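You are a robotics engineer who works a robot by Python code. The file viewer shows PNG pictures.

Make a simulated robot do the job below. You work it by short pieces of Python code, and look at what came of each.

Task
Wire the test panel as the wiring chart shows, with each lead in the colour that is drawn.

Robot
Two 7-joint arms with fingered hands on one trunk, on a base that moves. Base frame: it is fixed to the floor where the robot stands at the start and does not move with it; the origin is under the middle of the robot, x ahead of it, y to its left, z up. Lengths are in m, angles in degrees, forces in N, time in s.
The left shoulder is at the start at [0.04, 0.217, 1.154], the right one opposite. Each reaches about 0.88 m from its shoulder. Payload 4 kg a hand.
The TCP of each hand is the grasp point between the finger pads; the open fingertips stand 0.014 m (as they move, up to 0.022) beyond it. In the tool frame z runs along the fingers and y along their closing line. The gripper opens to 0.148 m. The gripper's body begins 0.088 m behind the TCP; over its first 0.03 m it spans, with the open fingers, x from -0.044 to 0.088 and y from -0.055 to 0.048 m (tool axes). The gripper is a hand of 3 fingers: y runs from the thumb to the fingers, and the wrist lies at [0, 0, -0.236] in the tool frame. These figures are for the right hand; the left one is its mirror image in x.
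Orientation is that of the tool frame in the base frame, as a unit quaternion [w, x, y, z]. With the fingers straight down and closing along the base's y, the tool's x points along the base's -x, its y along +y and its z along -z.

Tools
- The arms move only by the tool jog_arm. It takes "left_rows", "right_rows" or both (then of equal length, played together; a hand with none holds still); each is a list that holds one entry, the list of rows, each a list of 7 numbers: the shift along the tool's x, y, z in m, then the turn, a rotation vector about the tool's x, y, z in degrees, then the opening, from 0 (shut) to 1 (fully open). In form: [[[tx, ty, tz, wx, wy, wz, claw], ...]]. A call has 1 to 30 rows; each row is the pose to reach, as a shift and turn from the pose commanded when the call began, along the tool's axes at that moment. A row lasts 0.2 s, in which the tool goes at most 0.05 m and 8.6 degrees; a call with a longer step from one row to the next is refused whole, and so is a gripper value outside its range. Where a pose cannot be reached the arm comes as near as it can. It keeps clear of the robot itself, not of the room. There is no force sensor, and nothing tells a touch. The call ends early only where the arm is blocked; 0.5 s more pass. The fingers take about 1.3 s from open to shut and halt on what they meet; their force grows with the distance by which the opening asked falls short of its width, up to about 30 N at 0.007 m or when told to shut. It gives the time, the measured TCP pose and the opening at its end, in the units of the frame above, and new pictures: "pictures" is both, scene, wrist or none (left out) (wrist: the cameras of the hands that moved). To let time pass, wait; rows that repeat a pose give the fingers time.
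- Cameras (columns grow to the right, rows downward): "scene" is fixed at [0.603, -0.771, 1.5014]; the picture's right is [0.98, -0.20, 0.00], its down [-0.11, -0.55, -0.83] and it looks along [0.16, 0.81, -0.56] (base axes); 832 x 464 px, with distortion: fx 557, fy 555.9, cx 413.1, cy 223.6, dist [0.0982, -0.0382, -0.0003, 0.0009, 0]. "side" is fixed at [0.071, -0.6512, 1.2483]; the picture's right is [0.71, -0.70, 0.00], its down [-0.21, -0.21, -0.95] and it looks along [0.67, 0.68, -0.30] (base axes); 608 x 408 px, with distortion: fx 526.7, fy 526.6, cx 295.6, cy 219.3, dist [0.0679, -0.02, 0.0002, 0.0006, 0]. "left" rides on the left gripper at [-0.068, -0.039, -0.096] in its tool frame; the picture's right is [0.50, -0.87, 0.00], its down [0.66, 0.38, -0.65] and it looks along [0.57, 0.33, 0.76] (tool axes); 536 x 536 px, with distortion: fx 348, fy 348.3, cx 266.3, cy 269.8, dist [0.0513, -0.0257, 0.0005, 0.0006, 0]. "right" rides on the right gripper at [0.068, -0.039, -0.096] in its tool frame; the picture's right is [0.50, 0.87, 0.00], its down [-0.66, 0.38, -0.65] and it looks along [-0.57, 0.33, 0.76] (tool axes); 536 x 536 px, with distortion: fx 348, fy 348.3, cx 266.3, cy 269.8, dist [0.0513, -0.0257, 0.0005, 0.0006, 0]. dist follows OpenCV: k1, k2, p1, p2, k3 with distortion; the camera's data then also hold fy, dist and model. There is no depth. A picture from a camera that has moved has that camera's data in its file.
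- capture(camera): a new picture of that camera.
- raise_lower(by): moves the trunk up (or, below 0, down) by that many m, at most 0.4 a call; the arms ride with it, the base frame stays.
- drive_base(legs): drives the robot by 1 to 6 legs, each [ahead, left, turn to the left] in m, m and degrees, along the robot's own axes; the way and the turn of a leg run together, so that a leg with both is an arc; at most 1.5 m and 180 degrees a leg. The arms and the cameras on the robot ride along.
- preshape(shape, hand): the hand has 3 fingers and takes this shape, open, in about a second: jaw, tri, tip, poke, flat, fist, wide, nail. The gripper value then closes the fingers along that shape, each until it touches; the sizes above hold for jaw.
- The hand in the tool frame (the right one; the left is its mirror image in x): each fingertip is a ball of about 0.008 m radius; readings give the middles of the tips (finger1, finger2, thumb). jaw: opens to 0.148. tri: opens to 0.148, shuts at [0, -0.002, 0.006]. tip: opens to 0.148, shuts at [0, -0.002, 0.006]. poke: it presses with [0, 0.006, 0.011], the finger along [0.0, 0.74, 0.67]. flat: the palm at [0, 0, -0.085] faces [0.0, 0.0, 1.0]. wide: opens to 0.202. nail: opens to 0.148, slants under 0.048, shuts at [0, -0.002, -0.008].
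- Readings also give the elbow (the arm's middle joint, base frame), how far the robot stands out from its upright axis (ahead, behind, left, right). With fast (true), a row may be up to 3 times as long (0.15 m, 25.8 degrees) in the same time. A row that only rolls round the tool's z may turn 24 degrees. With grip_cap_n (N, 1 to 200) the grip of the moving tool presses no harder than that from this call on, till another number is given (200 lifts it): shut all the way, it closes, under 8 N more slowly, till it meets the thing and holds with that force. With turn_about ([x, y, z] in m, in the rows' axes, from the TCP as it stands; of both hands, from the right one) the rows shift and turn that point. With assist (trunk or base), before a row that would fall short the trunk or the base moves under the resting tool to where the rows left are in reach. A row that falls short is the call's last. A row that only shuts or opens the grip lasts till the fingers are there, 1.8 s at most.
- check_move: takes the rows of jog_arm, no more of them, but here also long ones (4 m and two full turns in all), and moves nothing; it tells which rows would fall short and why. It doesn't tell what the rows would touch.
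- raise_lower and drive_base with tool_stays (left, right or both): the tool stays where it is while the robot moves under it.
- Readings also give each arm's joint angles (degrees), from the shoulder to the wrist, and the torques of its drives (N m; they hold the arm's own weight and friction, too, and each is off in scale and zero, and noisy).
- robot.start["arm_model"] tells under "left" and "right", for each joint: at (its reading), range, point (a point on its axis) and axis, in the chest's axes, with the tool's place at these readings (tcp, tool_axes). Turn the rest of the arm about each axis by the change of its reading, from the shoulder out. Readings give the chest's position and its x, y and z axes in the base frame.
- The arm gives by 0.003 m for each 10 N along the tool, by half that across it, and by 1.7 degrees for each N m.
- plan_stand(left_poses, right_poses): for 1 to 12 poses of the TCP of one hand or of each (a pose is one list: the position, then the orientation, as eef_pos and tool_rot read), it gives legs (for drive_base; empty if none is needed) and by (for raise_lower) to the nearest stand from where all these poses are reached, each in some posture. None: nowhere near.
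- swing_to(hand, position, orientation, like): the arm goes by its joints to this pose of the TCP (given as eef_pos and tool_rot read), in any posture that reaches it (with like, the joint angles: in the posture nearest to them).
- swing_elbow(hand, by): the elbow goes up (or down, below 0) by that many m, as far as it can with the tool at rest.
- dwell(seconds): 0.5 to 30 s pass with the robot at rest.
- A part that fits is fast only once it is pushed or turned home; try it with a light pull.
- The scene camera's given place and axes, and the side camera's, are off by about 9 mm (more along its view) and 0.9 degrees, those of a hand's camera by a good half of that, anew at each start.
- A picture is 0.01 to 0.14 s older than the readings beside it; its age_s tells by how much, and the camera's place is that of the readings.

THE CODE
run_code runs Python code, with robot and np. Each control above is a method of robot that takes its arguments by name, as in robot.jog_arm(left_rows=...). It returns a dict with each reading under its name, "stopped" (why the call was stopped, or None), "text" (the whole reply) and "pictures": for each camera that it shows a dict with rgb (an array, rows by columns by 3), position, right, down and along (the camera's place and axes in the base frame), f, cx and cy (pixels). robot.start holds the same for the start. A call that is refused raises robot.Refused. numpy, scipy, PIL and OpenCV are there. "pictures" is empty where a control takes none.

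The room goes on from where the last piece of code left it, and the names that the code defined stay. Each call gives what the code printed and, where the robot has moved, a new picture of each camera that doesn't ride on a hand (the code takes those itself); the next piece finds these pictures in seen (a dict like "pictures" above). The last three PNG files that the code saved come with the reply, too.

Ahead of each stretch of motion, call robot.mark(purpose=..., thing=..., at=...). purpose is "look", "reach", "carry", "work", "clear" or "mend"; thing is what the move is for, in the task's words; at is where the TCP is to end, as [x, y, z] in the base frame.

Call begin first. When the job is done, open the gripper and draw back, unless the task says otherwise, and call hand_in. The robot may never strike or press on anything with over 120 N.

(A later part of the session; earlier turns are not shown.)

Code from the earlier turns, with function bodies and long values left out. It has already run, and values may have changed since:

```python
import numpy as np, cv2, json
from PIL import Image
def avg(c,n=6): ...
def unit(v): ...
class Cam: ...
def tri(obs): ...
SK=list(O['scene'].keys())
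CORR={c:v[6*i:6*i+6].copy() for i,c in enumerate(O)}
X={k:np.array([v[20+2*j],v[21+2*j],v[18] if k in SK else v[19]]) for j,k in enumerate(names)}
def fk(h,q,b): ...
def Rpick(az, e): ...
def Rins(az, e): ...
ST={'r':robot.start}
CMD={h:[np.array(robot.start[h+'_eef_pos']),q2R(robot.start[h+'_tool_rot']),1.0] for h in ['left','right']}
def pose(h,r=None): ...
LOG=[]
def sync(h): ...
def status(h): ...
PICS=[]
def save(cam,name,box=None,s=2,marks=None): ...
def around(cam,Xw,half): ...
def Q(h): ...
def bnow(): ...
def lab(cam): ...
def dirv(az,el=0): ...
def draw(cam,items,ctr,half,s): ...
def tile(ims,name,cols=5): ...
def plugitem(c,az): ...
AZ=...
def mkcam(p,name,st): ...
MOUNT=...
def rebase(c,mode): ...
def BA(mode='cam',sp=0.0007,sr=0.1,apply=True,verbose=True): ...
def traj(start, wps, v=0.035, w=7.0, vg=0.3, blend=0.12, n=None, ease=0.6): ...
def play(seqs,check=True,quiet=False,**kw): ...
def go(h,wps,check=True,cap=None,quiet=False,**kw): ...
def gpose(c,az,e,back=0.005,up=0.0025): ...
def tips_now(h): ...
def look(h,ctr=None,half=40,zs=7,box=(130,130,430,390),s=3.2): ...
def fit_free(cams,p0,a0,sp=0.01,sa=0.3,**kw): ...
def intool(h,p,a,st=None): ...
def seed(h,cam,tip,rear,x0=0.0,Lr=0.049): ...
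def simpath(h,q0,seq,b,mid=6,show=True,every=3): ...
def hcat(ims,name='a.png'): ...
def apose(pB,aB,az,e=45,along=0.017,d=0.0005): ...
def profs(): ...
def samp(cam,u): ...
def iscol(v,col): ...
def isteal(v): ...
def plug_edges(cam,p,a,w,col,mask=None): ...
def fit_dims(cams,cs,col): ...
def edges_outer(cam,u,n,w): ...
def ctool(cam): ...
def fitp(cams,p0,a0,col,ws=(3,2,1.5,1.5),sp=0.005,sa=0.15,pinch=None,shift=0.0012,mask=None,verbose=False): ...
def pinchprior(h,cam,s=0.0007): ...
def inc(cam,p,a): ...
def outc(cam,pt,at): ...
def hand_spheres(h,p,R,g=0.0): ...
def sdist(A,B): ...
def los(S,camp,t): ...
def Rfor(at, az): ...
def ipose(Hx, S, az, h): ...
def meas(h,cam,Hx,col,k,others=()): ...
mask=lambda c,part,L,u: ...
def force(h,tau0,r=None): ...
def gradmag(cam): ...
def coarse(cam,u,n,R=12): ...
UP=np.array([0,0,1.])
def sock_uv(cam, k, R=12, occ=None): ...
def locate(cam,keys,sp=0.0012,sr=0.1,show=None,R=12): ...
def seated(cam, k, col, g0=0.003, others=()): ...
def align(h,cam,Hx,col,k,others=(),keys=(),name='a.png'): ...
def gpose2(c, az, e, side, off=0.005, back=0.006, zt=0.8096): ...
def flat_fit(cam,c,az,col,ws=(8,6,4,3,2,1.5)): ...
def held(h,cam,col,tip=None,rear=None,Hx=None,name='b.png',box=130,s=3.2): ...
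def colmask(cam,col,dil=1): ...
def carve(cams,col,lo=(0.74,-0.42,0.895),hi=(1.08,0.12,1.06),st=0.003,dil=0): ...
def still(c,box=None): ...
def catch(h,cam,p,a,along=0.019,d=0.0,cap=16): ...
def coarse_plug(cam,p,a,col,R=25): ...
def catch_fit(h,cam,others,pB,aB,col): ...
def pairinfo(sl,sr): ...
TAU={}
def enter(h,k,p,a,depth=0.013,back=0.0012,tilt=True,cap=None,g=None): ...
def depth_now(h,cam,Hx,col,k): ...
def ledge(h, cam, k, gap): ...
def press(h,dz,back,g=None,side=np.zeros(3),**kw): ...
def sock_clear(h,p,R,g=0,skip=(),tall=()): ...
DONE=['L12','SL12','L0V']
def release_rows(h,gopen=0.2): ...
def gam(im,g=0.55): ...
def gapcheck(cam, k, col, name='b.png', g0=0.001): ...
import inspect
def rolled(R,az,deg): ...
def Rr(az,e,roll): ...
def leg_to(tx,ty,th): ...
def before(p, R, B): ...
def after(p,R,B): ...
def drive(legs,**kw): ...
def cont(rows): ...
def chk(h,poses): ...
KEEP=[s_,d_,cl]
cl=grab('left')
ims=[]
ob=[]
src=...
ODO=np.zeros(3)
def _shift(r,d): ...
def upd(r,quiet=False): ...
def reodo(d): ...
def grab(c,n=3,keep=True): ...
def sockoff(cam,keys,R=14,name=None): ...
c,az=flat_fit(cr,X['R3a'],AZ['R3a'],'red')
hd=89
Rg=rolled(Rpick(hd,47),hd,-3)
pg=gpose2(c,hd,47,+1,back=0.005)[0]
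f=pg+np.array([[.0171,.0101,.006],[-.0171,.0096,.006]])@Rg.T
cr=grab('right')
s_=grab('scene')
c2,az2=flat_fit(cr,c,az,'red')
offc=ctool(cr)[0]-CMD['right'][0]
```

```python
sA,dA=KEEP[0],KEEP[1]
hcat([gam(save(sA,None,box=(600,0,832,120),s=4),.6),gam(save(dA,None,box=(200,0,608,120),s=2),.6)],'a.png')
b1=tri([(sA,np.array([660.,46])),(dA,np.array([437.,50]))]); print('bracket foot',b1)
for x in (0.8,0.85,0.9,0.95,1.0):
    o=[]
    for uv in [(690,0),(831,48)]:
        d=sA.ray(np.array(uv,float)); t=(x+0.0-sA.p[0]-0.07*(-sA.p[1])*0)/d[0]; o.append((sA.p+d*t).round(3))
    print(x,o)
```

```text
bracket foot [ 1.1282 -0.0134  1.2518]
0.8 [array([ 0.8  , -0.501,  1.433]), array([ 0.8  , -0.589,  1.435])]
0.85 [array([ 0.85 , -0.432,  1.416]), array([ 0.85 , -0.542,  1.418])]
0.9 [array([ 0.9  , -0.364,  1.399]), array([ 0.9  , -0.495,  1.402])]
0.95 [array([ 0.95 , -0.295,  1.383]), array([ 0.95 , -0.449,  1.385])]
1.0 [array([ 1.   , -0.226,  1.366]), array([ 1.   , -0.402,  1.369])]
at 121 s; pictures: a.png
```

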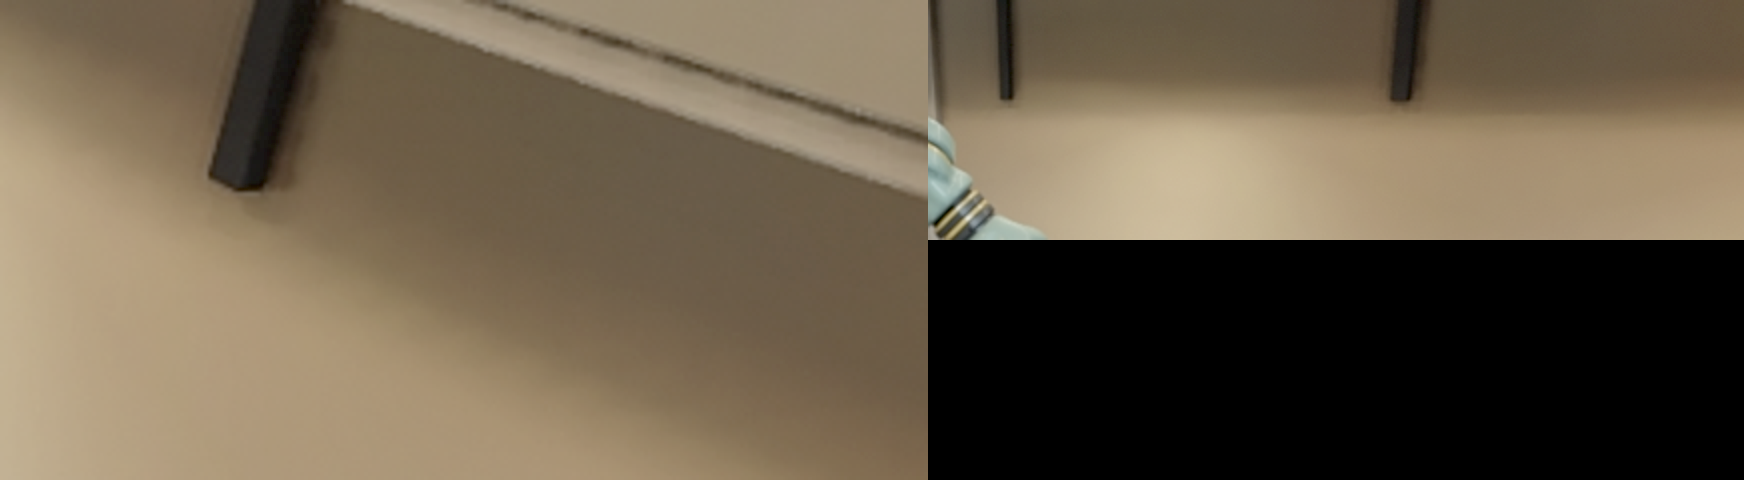

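```python
src='''
def pick_pose(c,az,Rg,side,lat=0.0121,al=-0.0097,zt=0.8096):
    f=np.array([[side*.0171,.0099,.006],[-side*.0171,.0099,.006]])@Rg.T; a=dirv(az); n=side*dirv(az-90)
    q=np.r_[c[:2],0]+n*(lat-f[0]@n)+a*(al-f.mean(0)@a); q[2]=zt-f[:,2].mean(); return q,n
def pick_rows(pg,Rg,n,drift=0.003,ret=0.005):
    rows=[(pg+[0,0,z]-n*d*drift/3,Rg,0.16) for z,d in [(.008,0),(.004,.5),(.001,2),(-.001,3)]]; p1=rows[-1][0]
    return rows+[(p1+n*x*ret/5-[0,0,z*1e-3],Rg,g) for x,z,g in [(1.5,1.5,.12),(3,3,.08),(4.5,4.5,.04),(5,5.8,0),(5,5.8,0)]]
def shelf_clear(h,seq):
    o=9
    for p,R,g in seq:
        S=hand_spheres(h,p,R,g); o=min(o,(np.hypot(np.maximum(0.877-0.07*S[:,1]-S[:,0],0),np.maximum(1.385-S[:,2],0))-S[:,3]).min())
    return round(o,3)
def wall_clear(h,seq):
    return round(min((lambda S:(1.127-0.07*S[:,1]-S[:,0]-S[:,3]).min())(hand_spheres(h,p,R,g)) for p,R,g in seq),4)
'''
exec(src); open('lib31.py','w').write(src)
pg,n=pick_pose(c2-offc*[1,1,0],az2,Rg,+1,al=-0.0088,zt=0.8100); rows=pick_rows(pg,Rg,n); print(pg,rows[-1][0],wall_clear('right',rows))
pe=rows[-1][0]; lift=[(pe+[0,0,.006],Rg,0),(pe+[-.001,0,.018],Rg,0)]
wps=[(pe+[-.005,-.003,.075],Rg,0),(np.array([1.025,-0.255,0.99]),Rr(76,47,150),0),(np.array([0.99,-0.27,1.09]),Rr(58,47,100),0),(np.array([0.92,-0.28,1.165]),Rr(42,48,50),0),(np.array([0.78,-0.27,1.21]),Rins(28,48),0)]
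seq=lift+traj(lift[-1],wps,v=0.04,w=8); print(len(seq),shelf_clear('right',seq),wall_clear('right',seq))
m,q=simpath('right',Q('right'),seq,bnow(),every=4); print(m)
for hd in (35,25,15,5,-3):
    b=list(bnow()); b[2]=hd; m,q=simpath('right',q,[seq[-1]]*2,b,show=False); print(hd,round(m),q.round(),fk('right',q,b)[2][3].round(2))
print(chk('right',rows[-1:]+seq[1::2]+seq[-1:])['text'])
```

```text
[ 1.0519 -0.2394  0.8211] [ 1.0539 -0.239   0.8143] 0.0021
26 0.032 0.0021
0 [ 65.  49. -54.  11. 141. -89. 110.] e 0.0013 tcp [ 1.05 -0.24  0.82] wr [ 1.04 -0.4   0.99] el [ 0.77 -0.39  1.06]
4 [ 62.  61. -52.  40. 137. -85. 126.] e 0.0001 tcp [ 1.05 -0.24  0.89] wr [ 1.03 -0.4   1.06] el [ 0.76 -0.47  1.08]
8 [ 64.  75. -50.  70. 128. -81. 128.] e 0.0 tcp [ 1.02 -0.26  1.  ] wr [ 0.98 -0.41  1.17] el [ 0.74 -0.55  1.12]
12 [ 69.  82. -46.  88. 117. -84. 120.] e 0.0 tcp [ 0.99 -0.27  1.08] wr [ 0.91 -0.41  1.25] el [ 0.72 -0.58  1.15]
16 [  78.   83.  -43.  104.  116. -103.  114.] e 0.0 tcp [ 0.94 -0.28  1.14] wr [ 0.83 -0.39  1.32] el [ 0.72 -0.59  1.16]
20 [  91.   80.  -44.  120.  129. -129.  118.] e 0.0 tcp [ 0.86 -0.28  1.18] wr [ 0.73 -0.37  1.36] el [ 0.73 -0.58  1.18]
24 [ 112.   75.  -59.  131.  149. -148.  130.] e 0.0 tcp [ 0.79 -0.27  1.21] wr [ 0.65 -0.35  1.38] el [ 0.74 -0.55  1.21]
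25 [ 117.   74.  -63.  132.  152. -149.  130.] e 0.0 tcp [ 0.78 -0.27  1.21] wr [ 0.64 -0.34  1.39] el [ 0.73 -0.55  1.22]
-1
35 17 [ 110.   62.  -61.  127.  138. -138.  120.] [ 0.71 -0.57  1.24]
25 23 [ 105.   49.  -60.  121.  129. -132.  112.] [ 0.69 -0.58  1.24]
15 30 [ 102.   37.  -59.  114.  122. -128.  105.] [ 0.66 -0.58  1.24]
5 38 [ 100.   25.  -58.  106.  116. -124.   96.] [ 0.63 -0.58  1.23]
-3 38 [  99.   15.  -57.  100.  112. -120.   89.] [ 0.61 -0.57  1.23]
right hand would fall short: row 1 (row 1: the arm is stretched; short by 0.005 m and 0.0 degrees; another posture of the arm reaches the last pose; with assist the robot looks for a place from which the rows are in reach)
right fingertips at the last pose, as now bent (base frame): [[0.785, -0.255, 1.211], [0.8, -0.285, 1.211], [0.773, -0.28, 1.191]]
at 121 s; pictures: scene, side
```

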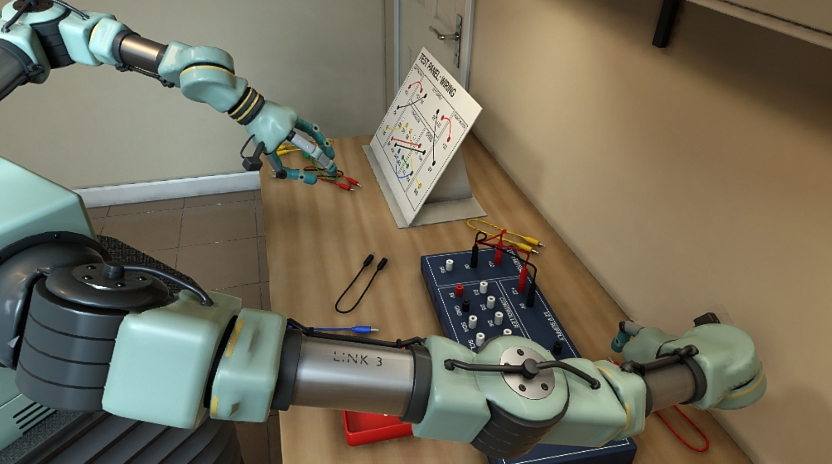

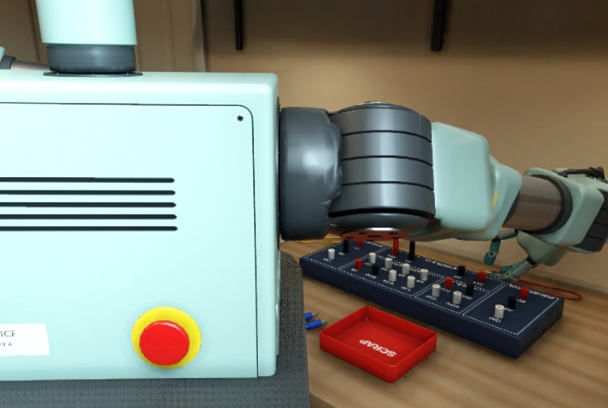

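```python
robot.mark(purpose='reach',thing='red lead behind the panel',at=[float(v) for v in pg])
old=CMD['right'][0].copy(); pm0=pose('right')[0]
upd(robot.raise_lower(by=-0.055,tool_stays='right')); print((pose('right')[0]-pm0)*1e3); sync('left'); status('right'); status('left'); print(bnow())
cr=grab('right'); c2,az2=flat_fit(cr,c,az,'red'); offc=ctool(cr)[0]-CMD['right'][0]; print(c2,az2,offc*1e3)
t=robot.check_move(right_rows=[[[0,0,0,0,0,0,0.16]]]); print(t['text']); print(CMD['right'][0]+np.array(ST['r']['right_fingertips'])@CMD['right'][1].T-ODO)
```

```text
[ 1.  -1.4  0.3]
right t 122.5 p [ 1.0523 -0.2365  0.8352] err mm [1.8 0.4 0.8] deg 0.18 gap 0.0244 q [ 65.  61. -57.  38. 140. -85. 126.] elb [np.float64(0.7651), np.float64(-0.4674), np.float64(1.0332)]
   tips [[0.0171, 0.0101, 0.0063], [-0.0171, 0.0096, 0.0059], [0.0, -0.0202, 0.0055]] tau [15.66, 7.17, 6.36, -0.73, 0.53, 0.13, -0.06]
left t 122.5 p [0.6198 0.1401 0.9666] err mm [0. 0. 0.] deg 0.0 gap 0.0395 q [ 104.   32. -102.  112. -126.   56. -148.] elb [np.float64(0.2066), np.float64(0.261), np.float64(1.1759)]
   tips [[-0.026, 0.0148, 0.0066], [0.0245, 0.0135, 0.0062], [0.0004, -0.0286, 0.006]] tau [11.63, -0.03, 8.17, -0.73, -0.57, -0.45, 0.12]
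(np.float64(0.2324), np.float64(-0.2646), np.float64(45.78193896528624), np.float64(1.102))
[ 1.0566 -0.2326  0.806 ] 101.43700277247913 [ 0.7212 -0.1724  0.3721]
every row is in reach
right fingertips at the last pose, as now bent (base frame): [[1.071, -0.245, 0.824], [1.037, -0.244, 0.822], [1.054, -0.222, 0.843]]
[[ 1.0693 -0.2451  0.8239]
 [ 1.0351 -0.2444  0.8227]
 [ 1.0515 -0.2231  0.8442]]
at 123 s; pictures: scene, side
```

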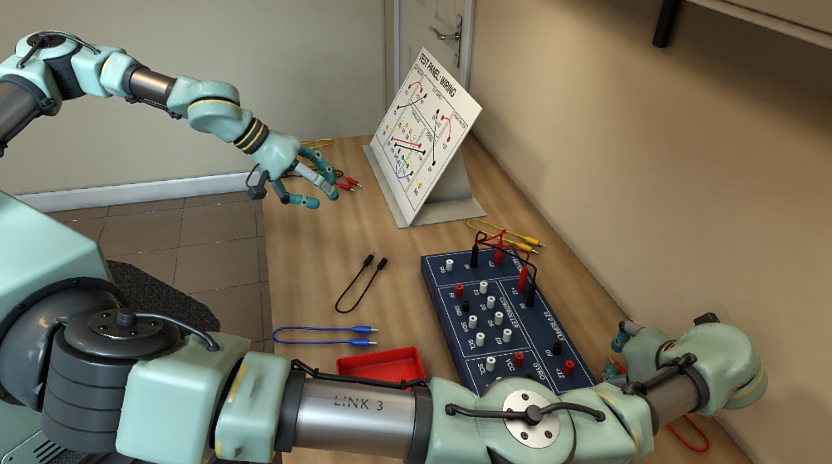

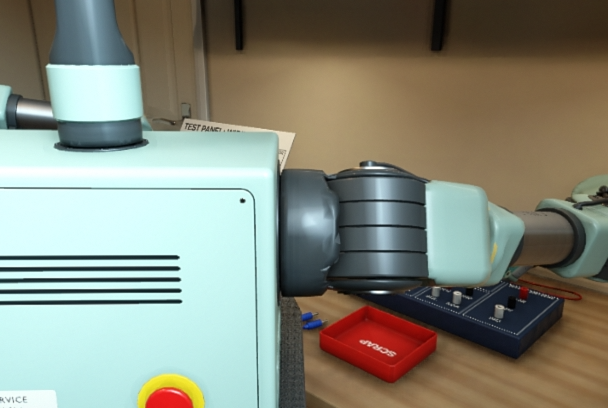

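```python
pg,n=pick_pose(c2-offc*[1,1,0],az2,Rg,+1,al=-0.0088,zt=0.8098); rows=pick_rows(pg,Rg,n,ret=0.004); print(pg,rows[-1][0],wall_clear('right',rows))
TAU['right']=np.array(ST['r']['right_joint torques'])
play({'right':rows},grip_cap_n=16); print('force',force('right',TAU['right']).round(1))
cr=grab('right'); Image.fromarray(gam(save(cr,None,box=(130,130,430,390),s=3.2),.7)).save('a.png')
```

```text
[ 1.0526 -0.2388  0.8209] [ 1.0536 -0.2386  0.8141] 0.0025
right t 124.5 p [ 1.0536 -0.2372  0.815 ] err mm [0.  1.4 0.9] deg 0.08 gap 0.018 q [ 64.  59. -56.  33. 140. -85. 122.] elb [np.float64(0.7695000000000001), np.float64(-0.45249999999999996), np.float64(1.026)]
   tips [[0.0105, 0.0007, 0.0026], [-0.0097, 0.0016, 0.0021], [-0.0006, -0.0056, -0.0006]] tau [14.89, 5.78, 5.47, -0.53, 0.32, 0.09, 0.04]
force [-0.5 -1.6  2.8]
at 125 s; pictures: scene, side, a.png
```

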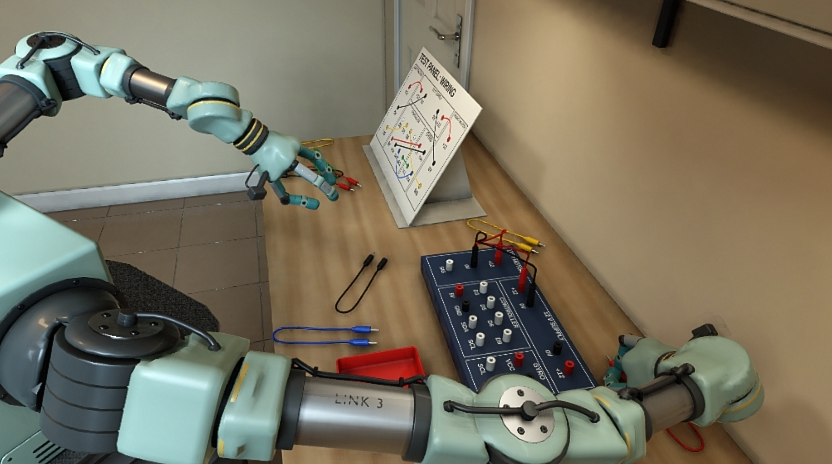

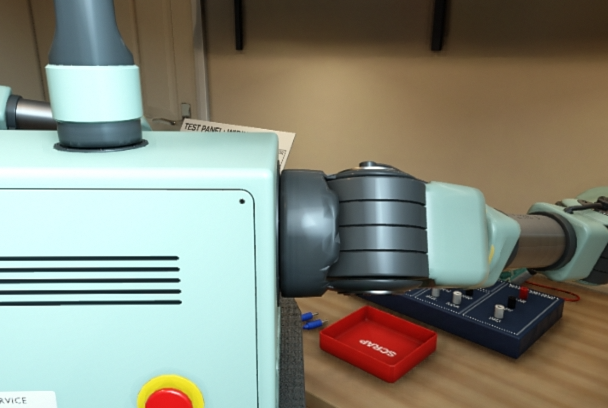

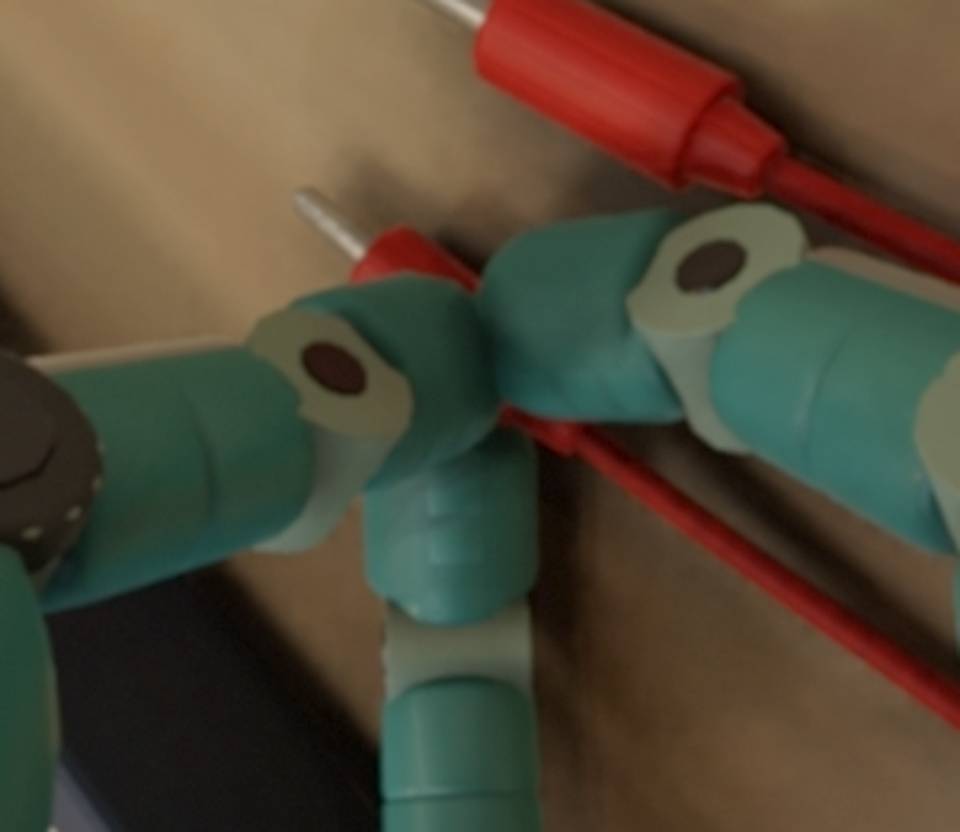

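```python
last=None
for r in LOG:
    for h in ('left','right'):
        f=np.array(r[h+'_fingertips'])
        if r[h+'_finger_gap']<0.021 and (last is None or abs(f-last.get(h,9)).max()>0.0006):
            last=last or {}; last[h]=f; print(r['t'],h,r[h+'_finger_gap'],(f*1e3).round(1).tolist(),np.round(r[h+'_eef_pos'],3))
p,a,of=fitp([cr],c2+dirv(az2)*.013,dirv(95),'red',pinch=pinchprior('right',cr),ws=(8,6,4,3,2,1.5),sa=0.2,verbose=True); print(p,a,inc(cr,p,a))
Image.fromarray(gam(draw(cr,[('plug',p,a)],p-a*.008,90,4))).save('b.png')
```

```text
14.8 left 0.0031 [[-9.9, 4.8, 5.8], [11.4, 3.5, 4.4], [-0.3, -3.7, 3.9]] [0.643 0.265 0.818]
16.1 left 0.0025 [[-8.6, 4.6, 5.3], [9.7, 3.1, 5.3], [-0.2, -2.4, 4.1]] [0.643 0.265 0.838]
18.0 left 0.0022 [[-9.1, 3.4, 6.0], [9.7, 3.1, 5.3], [-0.2, -2.4, 4.1]] [0.66  0.276 0.978]
31.4 left 0.0022 [[-9.0, 4.4, 6.3], [9.4, 1.8, 5.6], [-0.2, -2.4, 4.1]] [0.831 0.069 1.229]
39.3 right 0.0176 [[11.3, 4.5, 2.4], [-10.4, 3.5, 2.6], [-0.1, -9.6, 3.3]] [0.891 0.073 1.017]
44.0 right 0.0152 [[11.5, 6.5, 4.3], [-10.7, 6.0, 4.6], [0.7, -8.5, 2.9]] [ 0.94  -0.091  1.04 ]
47.2 left 0.0022 [[-7.1, 6.6, 6.1], [10.4, 2.9, 4.4], [-0.3, -1.6, 3.1]] [0.925 0.03  0.878]
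48.3 left 0.0018 [[-8.1, 6.7, 5.7], [10.4, 2.9, 4.4], [0.4, -0.4, 3.2]] [0.924 0.03  0.872]
48.3 right 0.016 [[11.5, 6.5, 4.3], [-10.7, 6.0, 4.6], [-0.5, -10.0, 3.9]] [ 0.94  -0.09   1.041]
51.3 left 0.0082 [[-10.8, 6.0, 5.6], [11.7, 6.0, 6.5], [0.0, -10.4, 5.4]] [0.93  0.028 0.88 ]
53.0 left 0.0077 [[-9.6, 8.3, 5.9], [10.2, 5.3, 4.6], [-0.2, -5.2, 3.6]] [0.929 0.028 0.874]
54.2 left 0.008 [[-8.5, 6.2, 4.2], [9.9, 2.0, 4.3], [-0.7, -4.2, 1.5]] [0.929 0.028 0.871]
56.4 left 0.0111 [[-7.7, 4.9, 4.0], [7.6, 4.0, 4.2], [0.6, -9.5, 3.2]] [0.929 0.028 0.892]
57.5 left 0.0099 [[-8.7, 7.7, 3.9], [8.2, 5.3, 3.9], [-0.1, -7.0, 2.0]] [0.93  0.026 0.888]
58.4 left 0.0099 [[-6.9, 8.5, 3.4], [8.2, 5.9, 4.4], [-0.7, -7.7, 4.0]] [0.928 0.029 0.885]
64.1 right 0.014 [[11.1, 4.0, 3.9], [-11.4, 5.1, 5.0], [-0.5, -7.7, 3.4]] [ 0.943 -0.062  0.907]
65.8 right 0.0145 [[10.7, 5.2, 3.8], [-10.7, 4.3, 4.5], [-0.5, -7.7, 3.4]] [ 0.948 -0.063  0.888]
67.7 right 0.0127 [[10.8, 2.1, 3.6], [-8.7, 4.0, 3.0], [-0.2, -1.1, -1.1]] [ 0.946 -0.064  0.876]
75.7 left 0.0196 [[-9.1, 1.9, 2.4], [9.4, 1.8, 1.6], [0.4, -6.2, 0.3]] [0.554 0.32  0.815]
91.6 right 0.0193 [[10.5, 3.0, 3.2], [-11.1, 3.0, 2.6], [-0.1, -8.9, 1.0]] [0.796 0.042 0.994]
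95.5 right 0.0185 [[10.5, 3.0, 3.2], [-10.7, 3.5, 3.6], [0.2, -8.8, 2.3]] [ 0.909 -0.115  1.039]
97.5 left 0.0195 [[-10.2, 3.6, 1.8], [9.4, 1.8, 1.6], [0.0, -6.1, 0.0]] [0.88  0.027 0.884]
97.5 right 0.0179 [[10.0, 4.3, 2.4], [-10.7, 3.5, 3.6], [0.2, -8.8, 2.3]] [ 0.909 -0.115  1.039]
98.9 left 0.0187 [[-10.0, 4.9, 1.9], [10.4, 2.9, 2.6], [0.0, -1.6, -2.8]] [0.88  0.026 0.874]
102.4 right 0.0153 [[11.1, 1.1, 2.9], [-10.8, 2.7, 4.4], [0.2, -7.3, 0.9]] [ 0.947 -0.107  0.91 ]
105.6 right 0.0131 [[8.5, 3.8, 3.3], [-9.0, 2.4, 2.4], [0.0, -1.7, -0.8]] [ 0.946 -0.107  0.879]
124.5 right 0.018 [[10.5, 0.7, 2.6], [-9.7, 1.6, 2.1], [-0.6, -5.6, -0.6]] [ 1.054 -0.237  0.815]
  n [43] sd mm [0.53 0.48 1.04] deg [1. 2.] nuis [ 0.   -0.   -0.16]
[ 1.0513 -0.216   0.803 ] [-0.1288  0.9886 -0.0779] (array([-0.0027, -0.0084,  0.0237]), array([-0.1487, -0.6729,  0.7246]))
at 125 s; pictures: b.png
```

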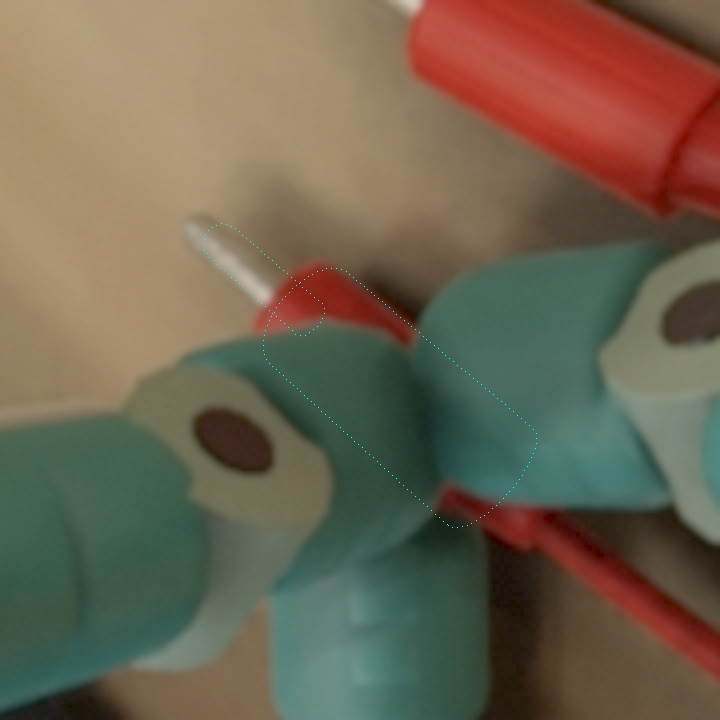

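```python
pe=CMD['right'][0]; lift=[(pe+[0,0,.006],Rg,0),(pe+[-.001,0,.018],Rg,0)]
wps=[(pe+[-.005,-.003,.075],Rg,0),(np.array([1.025,-0.255,0.99]),Rr(78,47,145),0),(np.array([0.99,-0.27,1.09]),Rr(62,47,95),0),(np.array([0.93,-0.275,1.16]),Rr(47,48,45),0),(np.array([0.85,-0.275,1.20]),Rins(34,48),0)]
seq=lift+traj(lift[-1],wps,v=0.04,w=8); print(len(seq),shelf_clear('right',seq),wall_clear('right',seq))
m,q=simpath('right',Q('right'),seq,bnow(),every=6); print(m)
for hd in (35,25,15,5,0):
    b=list(bnow()); b[2]=hd; m,q=simpath('right',q,[seq[-1]]*2,b,show=False); print(hd,round(m),q.round(),fk('right',q,b)[2][3].round(2))
for az in (15,25,35,45):
    p_,R_=ipose((np.array([0,-.009,.022]),unit([0,-.72,.69])),X['R12'],az,-0.016); print(az,simpath('right',q,traj(seq[-1],[(p_,R_,0)]),b,show=False),sock_clear('right',p_,R_,0,['R12'],DONE))
for az in (-15,-25,-35,-45):
    p_,R_=ipose((np.array([0,-.009,.022]),unit([0,-.72,.69])),X['SR12'],az,-0.016); print(az,simpath('left',Q('left'),traj(fk('left',Q('left'),b)[:2]+(0,),[(p_,R_,0)]),b,show=False),sock_clear('left',p_,R_,0,['SR12'],DONE))
print(chk('right',seq[1::2]+seq[-1:])['text'])
```

```text
26 0.026 0.0025
0 [ 65.  57. -55.  30. 139. -87. 122.] e 0.0 tcp [ 1.05 -0.24  0.82] wr [ 1.04 -0.4   0.99] el [ 0.77 -0.44  1.03]
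6 [ 69.  68. -52.  54. 134. -91. 132.] e 0.0 tcp [ 1.04 -0.25  0.94] wr [ 1.02 -0.41  1.11] el [ 0.76 -0.51  1.07]
12 [ 78.  77. -46.  79. 124. -98. 117.] e 0.0 tcp [ 1.   -0.27  1.07] wr [ 0.93 -0.41  1.24] el [ 0.74 -0.56  1.1 ]
18 [  92.   77.  -45.   99.  125. -120.  104.] e 0.0 tcp [ 0.93 -0.27  1.16] wr [ 0.82 -0.39  1.33] el [ 0.74 -0.56  1.13]
24 [ 111.   74.  -56.  112.  140. -142.  102.] e 0.0 tcp [ 0.86 -0.27  1.2 ] wr [ 0.73 -0.37  1.37] el [ 0.74 -0.55  1.16]
25 [ 113.   74.  -58.  114.  141. -143.  102.] e 0.0 tcp [ 0.85 -0.28  1.2 ] wr [ 0.72 -0.36  1.38] el [ 0.74 -0.55  1.17]
20.79552407546757
35 30 [ 107.   61.  -56.  108.  131. -133.   93.] [ 0.72 -0.56  1.18]
25 36 [ 104.   47.  -56.  101.  124. -128.   86.] [ 0.69 -0.57  1.19]
15 40 [ 102.   34.  -55.   93.  118. -123.   78.] [ 0.67 -0.56  1.19]
5 44 [ 101.   21.  -54.   84.  113. -118.   70.] [ 0.64 -0.56  1.19]
0 37 [ 101.   15.  -53.   79.  110. -116.   65.] [ 0.62 -0.55  1.19]
15 (np.float64(38.42192486462672), array([ 65.8815,  21.3903, -61.1835,  87.436 ,  60.2507, -85.3516,  66.6753])) ([(0.0033, 'R0V'), (0.0212, 'RSIG')], 0.0197)
25 (np.float64(38.44623039541359), array([ 63.422 ,  22.6706, -55.4868,  85.8001,  65.3818, -80.1091,  49.0643])) ([(0.0078, 'R0V'), (0.0293, 'RSIG')], 0.0197)
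35 (np.float64(38.46676841872673), array([ 61.8376,  22.8088, -50.027 ,  81.9988,  73.2838, -77.5748,  30.9291])) ([(0.0136, 'R0V'), (0.0394, 'RSIG')], 0.0197)
45 (np.float64(38.48339897640752), array([ 61.3835,  21.7877, -44.9654,  75.9895,  82.7953, -78.4747,  13.2428])) ([(0.0193, 'R0V'), (0.0503, 'RSIG')], 0.0197)
-15 (np.float64(20.102450057005825), array([  92.9297,   15.3975, -106.985 ,   79.3292, -143.8975,   57.5874, -125.314 ])) ([(0.005, 'VCC'), (0.0161, 'GGND')], 0.0197)
-25 (np.float64(25.879552433293867), array([  92.3989,   18.5691, -106.2143,   78.5065, -134.5913,   47.7046, -137.2095])) ([(0.0044, 'VCC'), (0.0222, 'SR0V')], 0.0197)
-35 (np.float64(16.389626592580214), array([  92.2626,   20.4587, -106.3996,   75.315 , -118.4628,   38.746 , -155.6104])) ([(0.0076, 'VCC'), (0.0186, 'SR0V')], 0.0197)
-45 (-1, array([  96.6178,   21.0066, -115.203 ,   73.043 ,  -98.6969,   27.3936, -170.    ])) ([(0.0142, 'SR0V'), (0.0156, 'VCC')], 0.0197)
every row is in reach
right fingertips at the last pose, as now bent (base frame): [[0.849, -0.27, 1.198], [0.861, -0.286, 1.199], [0.849, -0.282, 1.195]]
at 125 s; pictures: scene, side
```

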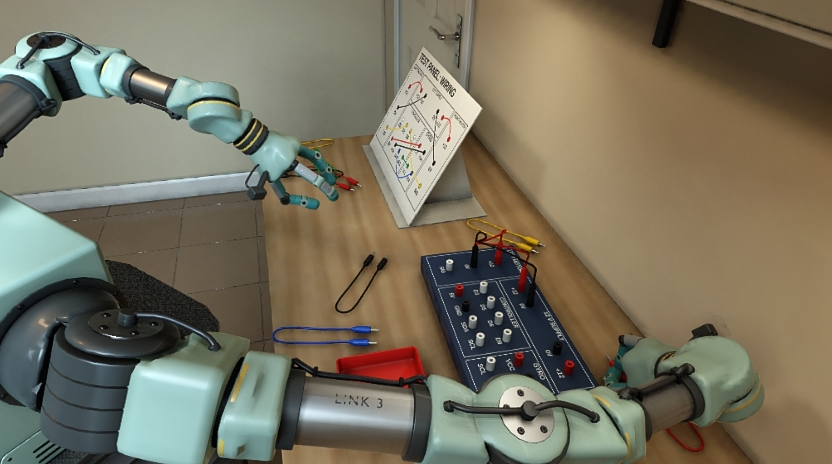

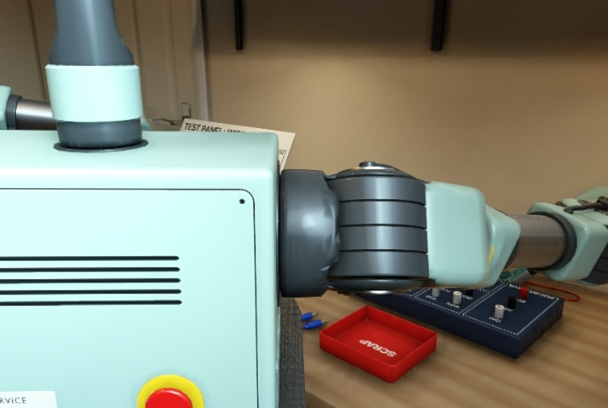

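```python
robot.mark(purpose='carry',thing='red lead for the right motor +12',at=[float(v) for v in seq[-1][0]])
play({'right':seq},check=False)
cr=grab('right'); s_=grab('scene'); cl=grab('left')
hcat([gam(save(cr,None,box=(130,130,430,390),s=3.2),.7),save(s_,None,box=(440,60,800,420),s=2.4)],'a.png')
G=carve([KEEP[0],KEEP[2],PICS[[c.id for c in PICS if c.name=='side'][-3]]][:2],'black',lo=(0.78,-0.15,0.91),hi=(1.0,0.06,1.05)); print(len(G),G.min(0),G.max(0))
```

```text
right t 131.0 p [ 0.8517 -0.2746  1.1987] err mm [ 1.7  0.4 -1.3] deg 0.29 gap 0.0184 q [ 111.   74.  -54.  114.  144. -146.  104.] elb [np.float64(0.7355), np.float64(-0.5476), np.float64(1.1679)]
   tips [[0.0098, 0.0025, 0.0021], [-0.0097, 0.0016, 0.0021], [-0.0006, -0.0056, -0.0006]] tau [9.4, -4.79, 6.17, -3.49, -0.45, -0.15, 0.07]
331 [ 0.786 -0.144  0.91 ] [0.951 0.054 1.006]
at 134 s; pictures: scene, side, a.png
```

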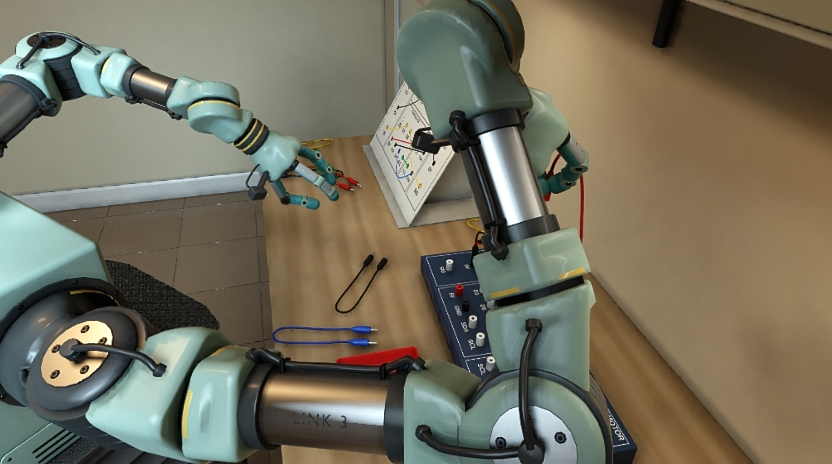

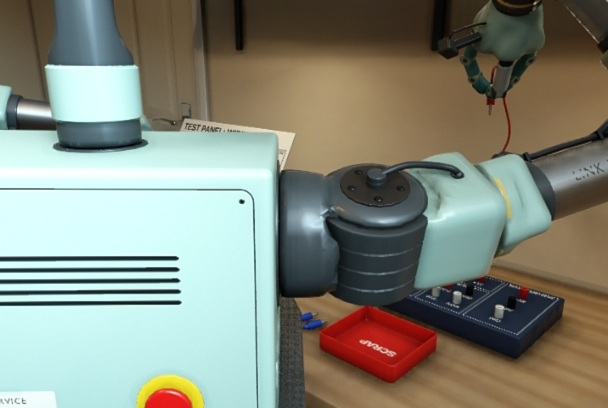

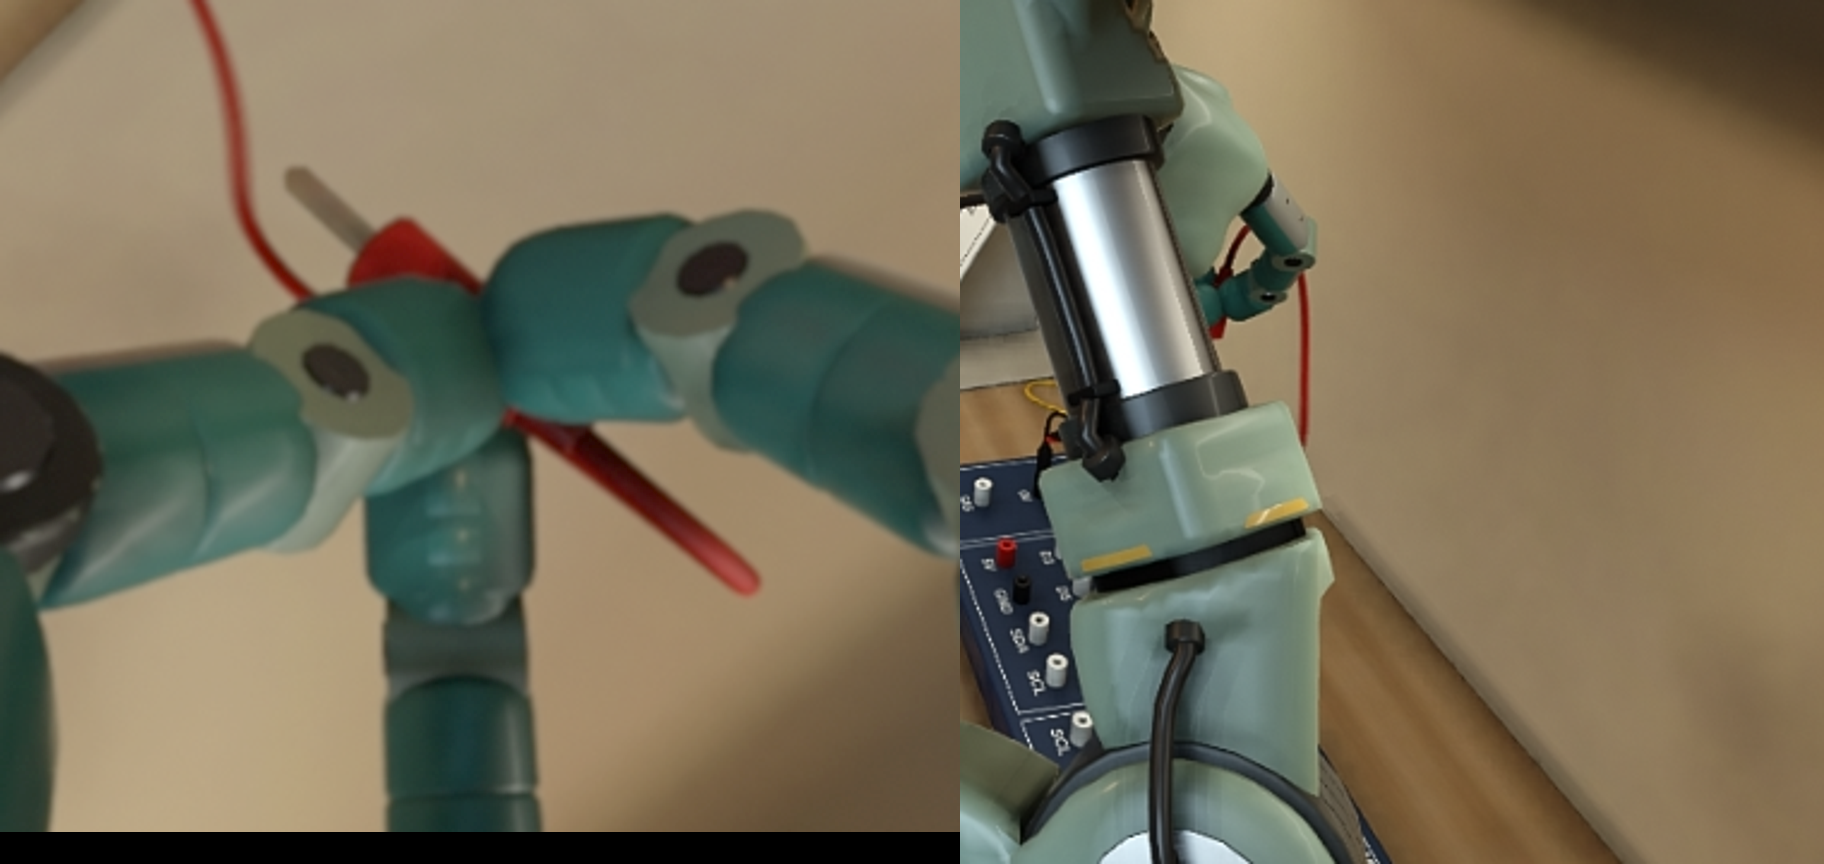

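```python
B2=(0.233,-0.175,0); print(leg_to(*B2))
robot.mark(purpose='reach',thing='hanging plug of the red lead',at=[0.88,-0.25,0.98])
pm0=pose('right')[0]; drive([leg_to(*B2)],tool_stays='right'); print((pose('right')[0]-pm0)*1e3); status('right'); status('left')
```

```text
[0.03643862278191587, 0.0886379349646451, -45.800000000000004]
base (0.2324, -0.1748, -0.3, np.float64(1.1012)) [ 0.232  -0.1757 -0.361   1.1012]
[-1.  -6.9  0.9]
right t 141.0 p [ 0.8507 -0.2815  1.1996] err mm [0. 0. 0.] deg 0.0 gap 0.0184 q [  96.   22.  -42.   84.  116. -127.   64.] elb [np.float64(0.6099), np.float64(-0.5122), np.float64(1.1628)]
   tips [[0.0098, 0.0025, 0.0021], [-0.0097, 0.0016, 0.0021], [-0.0006, -0.0056, -0.0006]] tau [20.02, -1.53, 6.59, -0.76, -0.19, 0.17, 0.11]
left t 141.0 p [ 0.7919 -0.1738  0.9668] err mm [0. 0. 0.] deg 0.0 gap 0.0395 q [ 104.   31. -102.  112. -126.   56. -148.] elb [np.float64(0.5891000000000001), np.float64(0.2053), np.float64(1.176)]
   tips [[-0.026, 0.0148, 0.0066], [0.0245, 0.0135, 0.0062], [0.0004, -0.0286, 0.006]] tau [11.26, -0.34, 8.97, -1.01, -0.46, -0.37, 0.13]
at 141 s; pictures: scene, side
```

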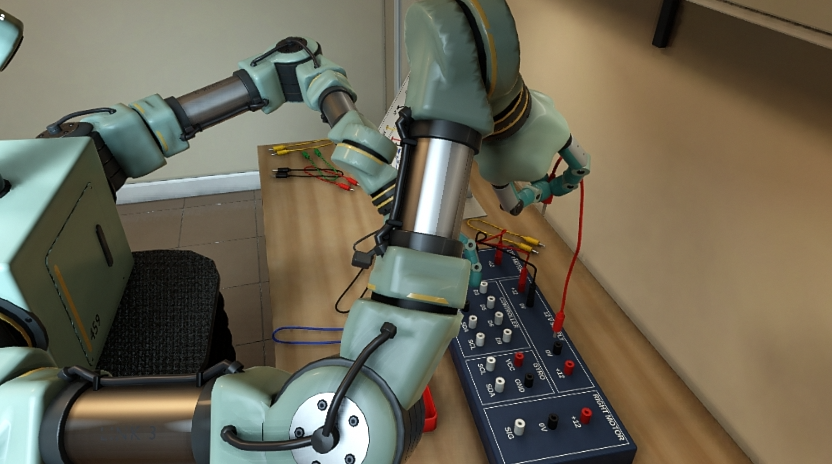

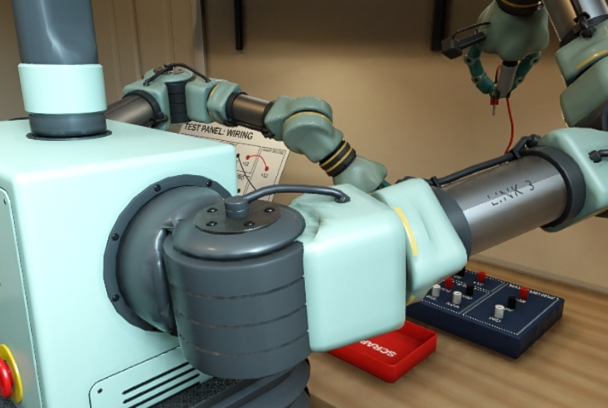

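```python
cr=grab('right'); s_=grab('scene'); cl=grab('left'); d_=grab('side')
hcat([gam(save(cr,None,s=1.6,marks=[X[k] for k in SK]),.7),gam(save(cl,None,s=1.6,marks=[X[k] for k in SK]),.8)],'a.png')
```

```text
at 141 s; pictures: a.png
```

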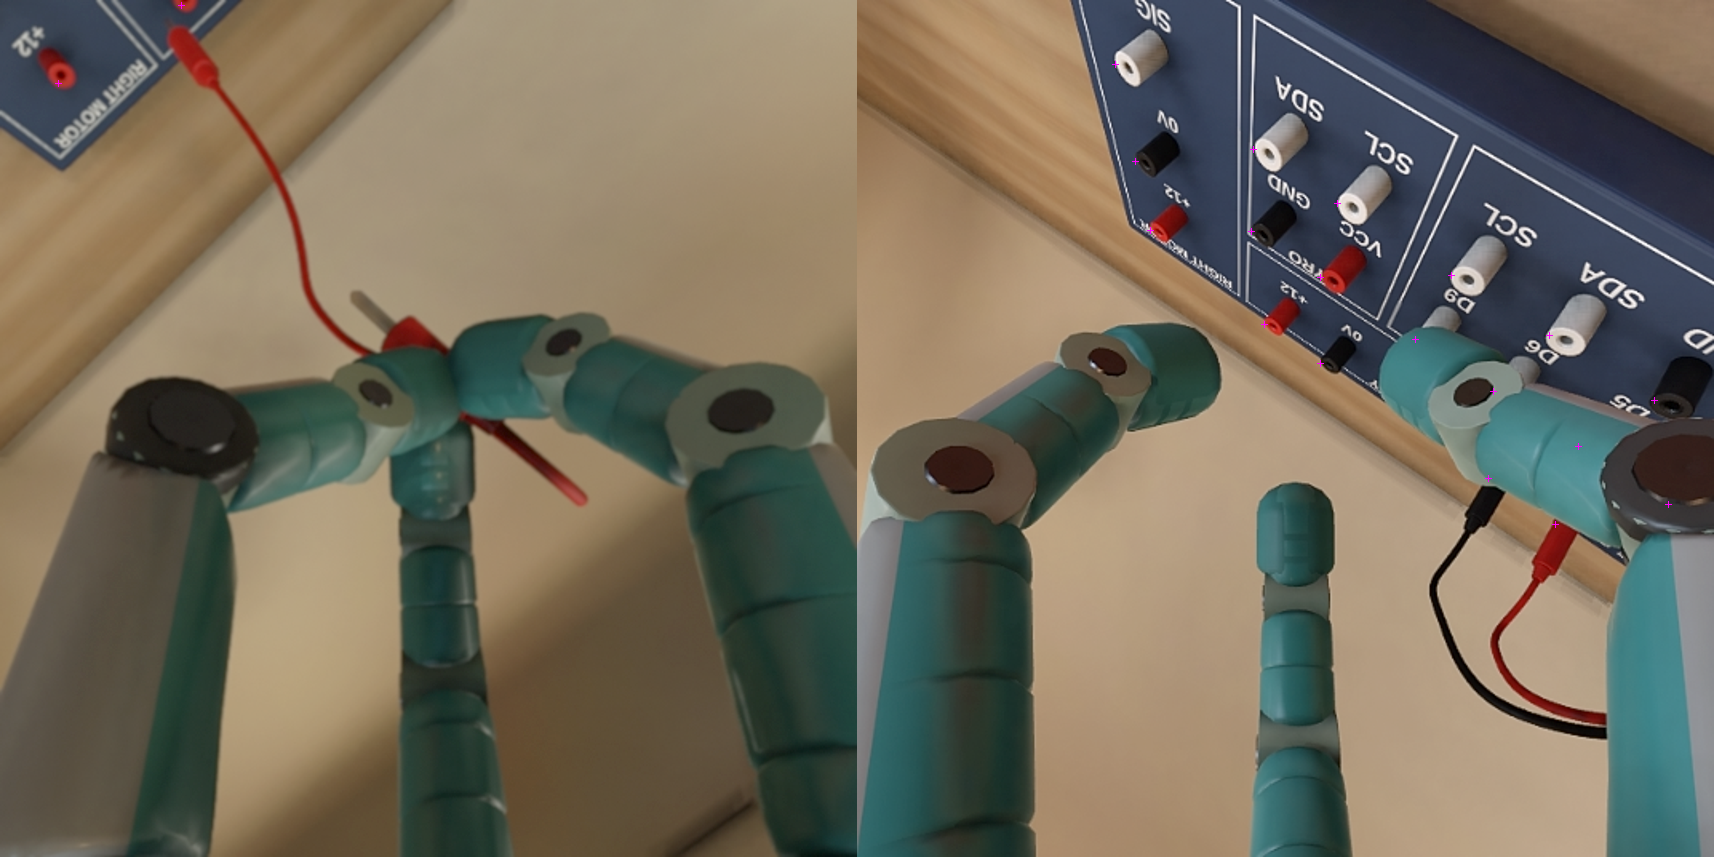

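```python
o=sockoff(cl,['RSIG','GSDA','GSCL','SCL','SDA','VCC','SR12','R12']); o2=sockoff(cr,['R12']); print(o,o2)
reodo(-o)
cr=grab('right'); cl=grab('left'); sockoff(cl,['RSIG','GSDA','SCL','SR12']); locate(cr,['R12'])
cB=tri([(cr,np.array([194,57])/1.6),(s_,np.array([559.,323]))]); print(cB)
pB,aB,of=fitp([cr,s_],cB-[0,0,.013],-UP,'red',ws=(4,3,2,1.5),verbose=True); print(pB,aB)
hcat([draw(cr,[('plug',pB,aB)],pB,35,8),draw(s_,[('plug',pB+of[1],aB)],pB,28,10)],'a.png')
HxR=held('right',cr,'red',(288,170),(590,445))
```

```text
sockoff {'RSIG': [-1.4, 6.5], 'GSDA': [-1.5, 6.8], 'GSCL': [-1.5, 6.5], 'SCL': [-1.5, 5.9], 'SDA': [-1.4, 5.6], 'VCC': [-2.0, 6.4], 'SR12': [-3.4, 6.4], 'R12': [-3.0, 6.8]}
sockoff {'R12': [-1.1, 4.3]}
[-0.0015  0.0065  0.    ] [-0.0011  0.0043  0.    ]
ODO [ 0.3 -1.7  0. ]
sockoff {'RSIG': [0.1, 0.1], 'GSDA': [-0.0, 0.4], 'SCL': [0.5, -0.6], 'SR12': [-2.1, -0.0]}
locate [ 0.9 -1.3 -0.1] [0.04 0.03 0.04] res [ 0.1 -0.1]
[ 0.9111 -0.2719  0.9697]
  n [109, 52] sd mm [0.9  0.09 1.46] deg [0.5 0.3] nuis [-0.    0.   -0.29 -0.25 -0.08 -0.14]
[ 0.909  -0.2716  0.9593] [-0.0259  0.049  -0.9985]
world [ 0.8565 -0.2825  1.1753] [-0.18  -0.127 -0.975] | in hand [ -0.2 -11.7  21.4] [-0.01  -0.817  0.576] theta 55 pinch above shoulder 22.4 axis beyond tips 7.8
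at 141 s; pictures: a.png, b.png
```

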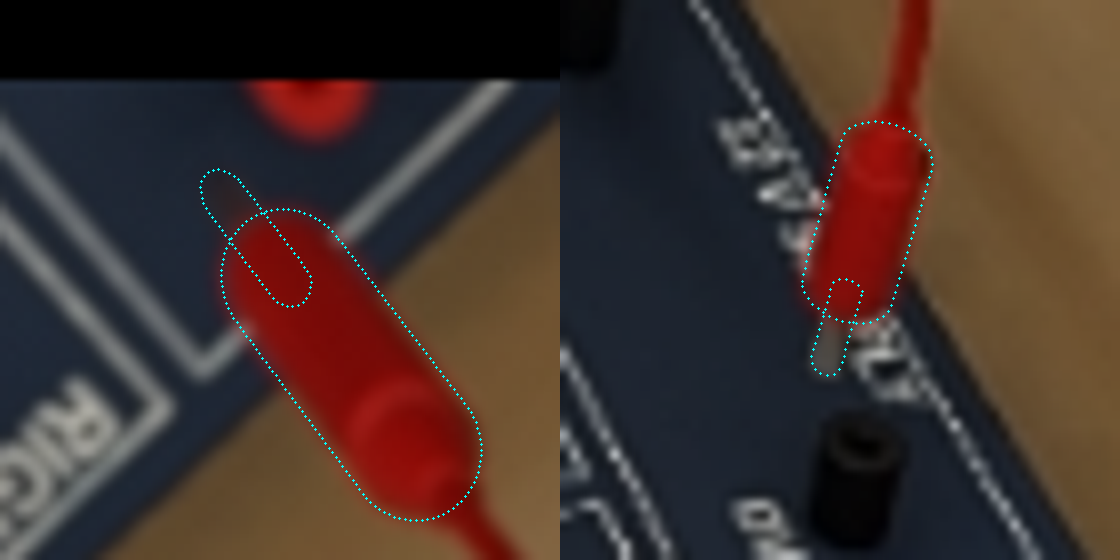

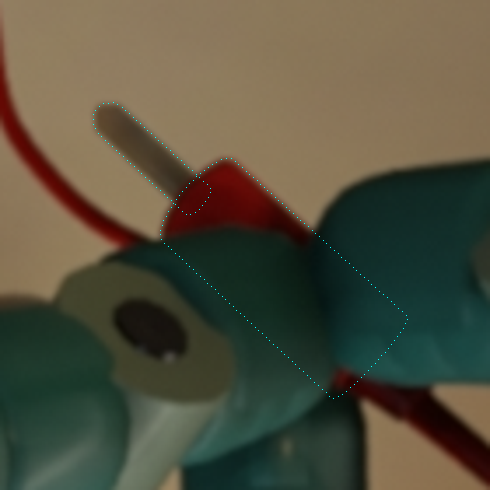

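```python
p,a,of=fitp([cr,d_,s_],*outc(cr,*HxR),'red',pinch=pinchprior('right',cr),shift=0.002,verbose=True); print(inc(cr,p,a))
hcat([draw(d_,[('plug',p+of[1],a)],p,28,10),draw(s_,[('plug',p+of[2],a)],p,28,10)],'c.png')
pc_,Rc_=apose(pB,aB,-40,45,along=0.019); pre=pc_-0.012*dirv(-40)
print(simpath('left',Q('left'),traj(tuple(CMD['left']),[(pre,Rc_,.28)]),bnow(),show=False), sdist(hand_spheres('left',pc_,Rc_,.28),hand_spheres('right',*pose('right'))))
robot.mark(purpose='reach',thing='hanging plug of the red lead',at=[float(v) for v in pc_])
go('left',[(pre,Rc_,0.28)],v=0.03)
cl=grab('left'); cr=grab('right'); s_=grab('scene'); locate(cr,['R12'])
p,a=catch_fit('left',cl,[cr,s_],pB,aB,'red')
```

```text
n [94, 39, 46] sd mm [0.7  0.04 0.39] deg [0.6 0.2] nuis [ 0.    0.   -0.48 -0.73  0.81 -0.13 -1.3   1.33 -0.21]
(array([-0.0001, -0.0118,  0.0212]), array([-0.0202, -0.8046,  0.5935]))
(np.float64(18.657516620303966), array([ 102.4106,   13.7806, -102.7359,   82.4276, -117.1812,   50.9893, -153.3425])) 0.07734669516365174
left t 142.7 p [ 0.894  -0.2593  0.9749] err mm [ 1.  -0.5 -2.8] deg 0.24 gap 0.0395 q [ 102.   14. -100.   83. -120.   54. -154.] elb [np.float64(0.6312075378751453), np.float64(0.09623639403523528), np.float64(1.1679)]
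   tips [[-0.026, 0.0148, 0.0066], [0.0245, 0.0135, 0.0062], [0.0004, -0.0286, 0.006]] tau [13.33, -0.08, 8.98, -1.45, -0.54, -0.5, 0.21]
locate [ 0.8 -2.8 -0.3] [0.06 0.02 0.05] res [ 0.1 -0.1]
  n [171, 99, 44] sd mm [0.49 0.08 0.18] deg [0.5 0.1] nuis [-0.   -0.   -0.4   0.21 -2.06 -0.4  -1.63 -0.77 -0.21]
plug [ 0.9095 -0.2728  0.9593] [-0.034  0.046 -0.998] in hand [-1.2  3.7 26.9]
at 143 s; pictures: scene, side, c.png, b.png
```

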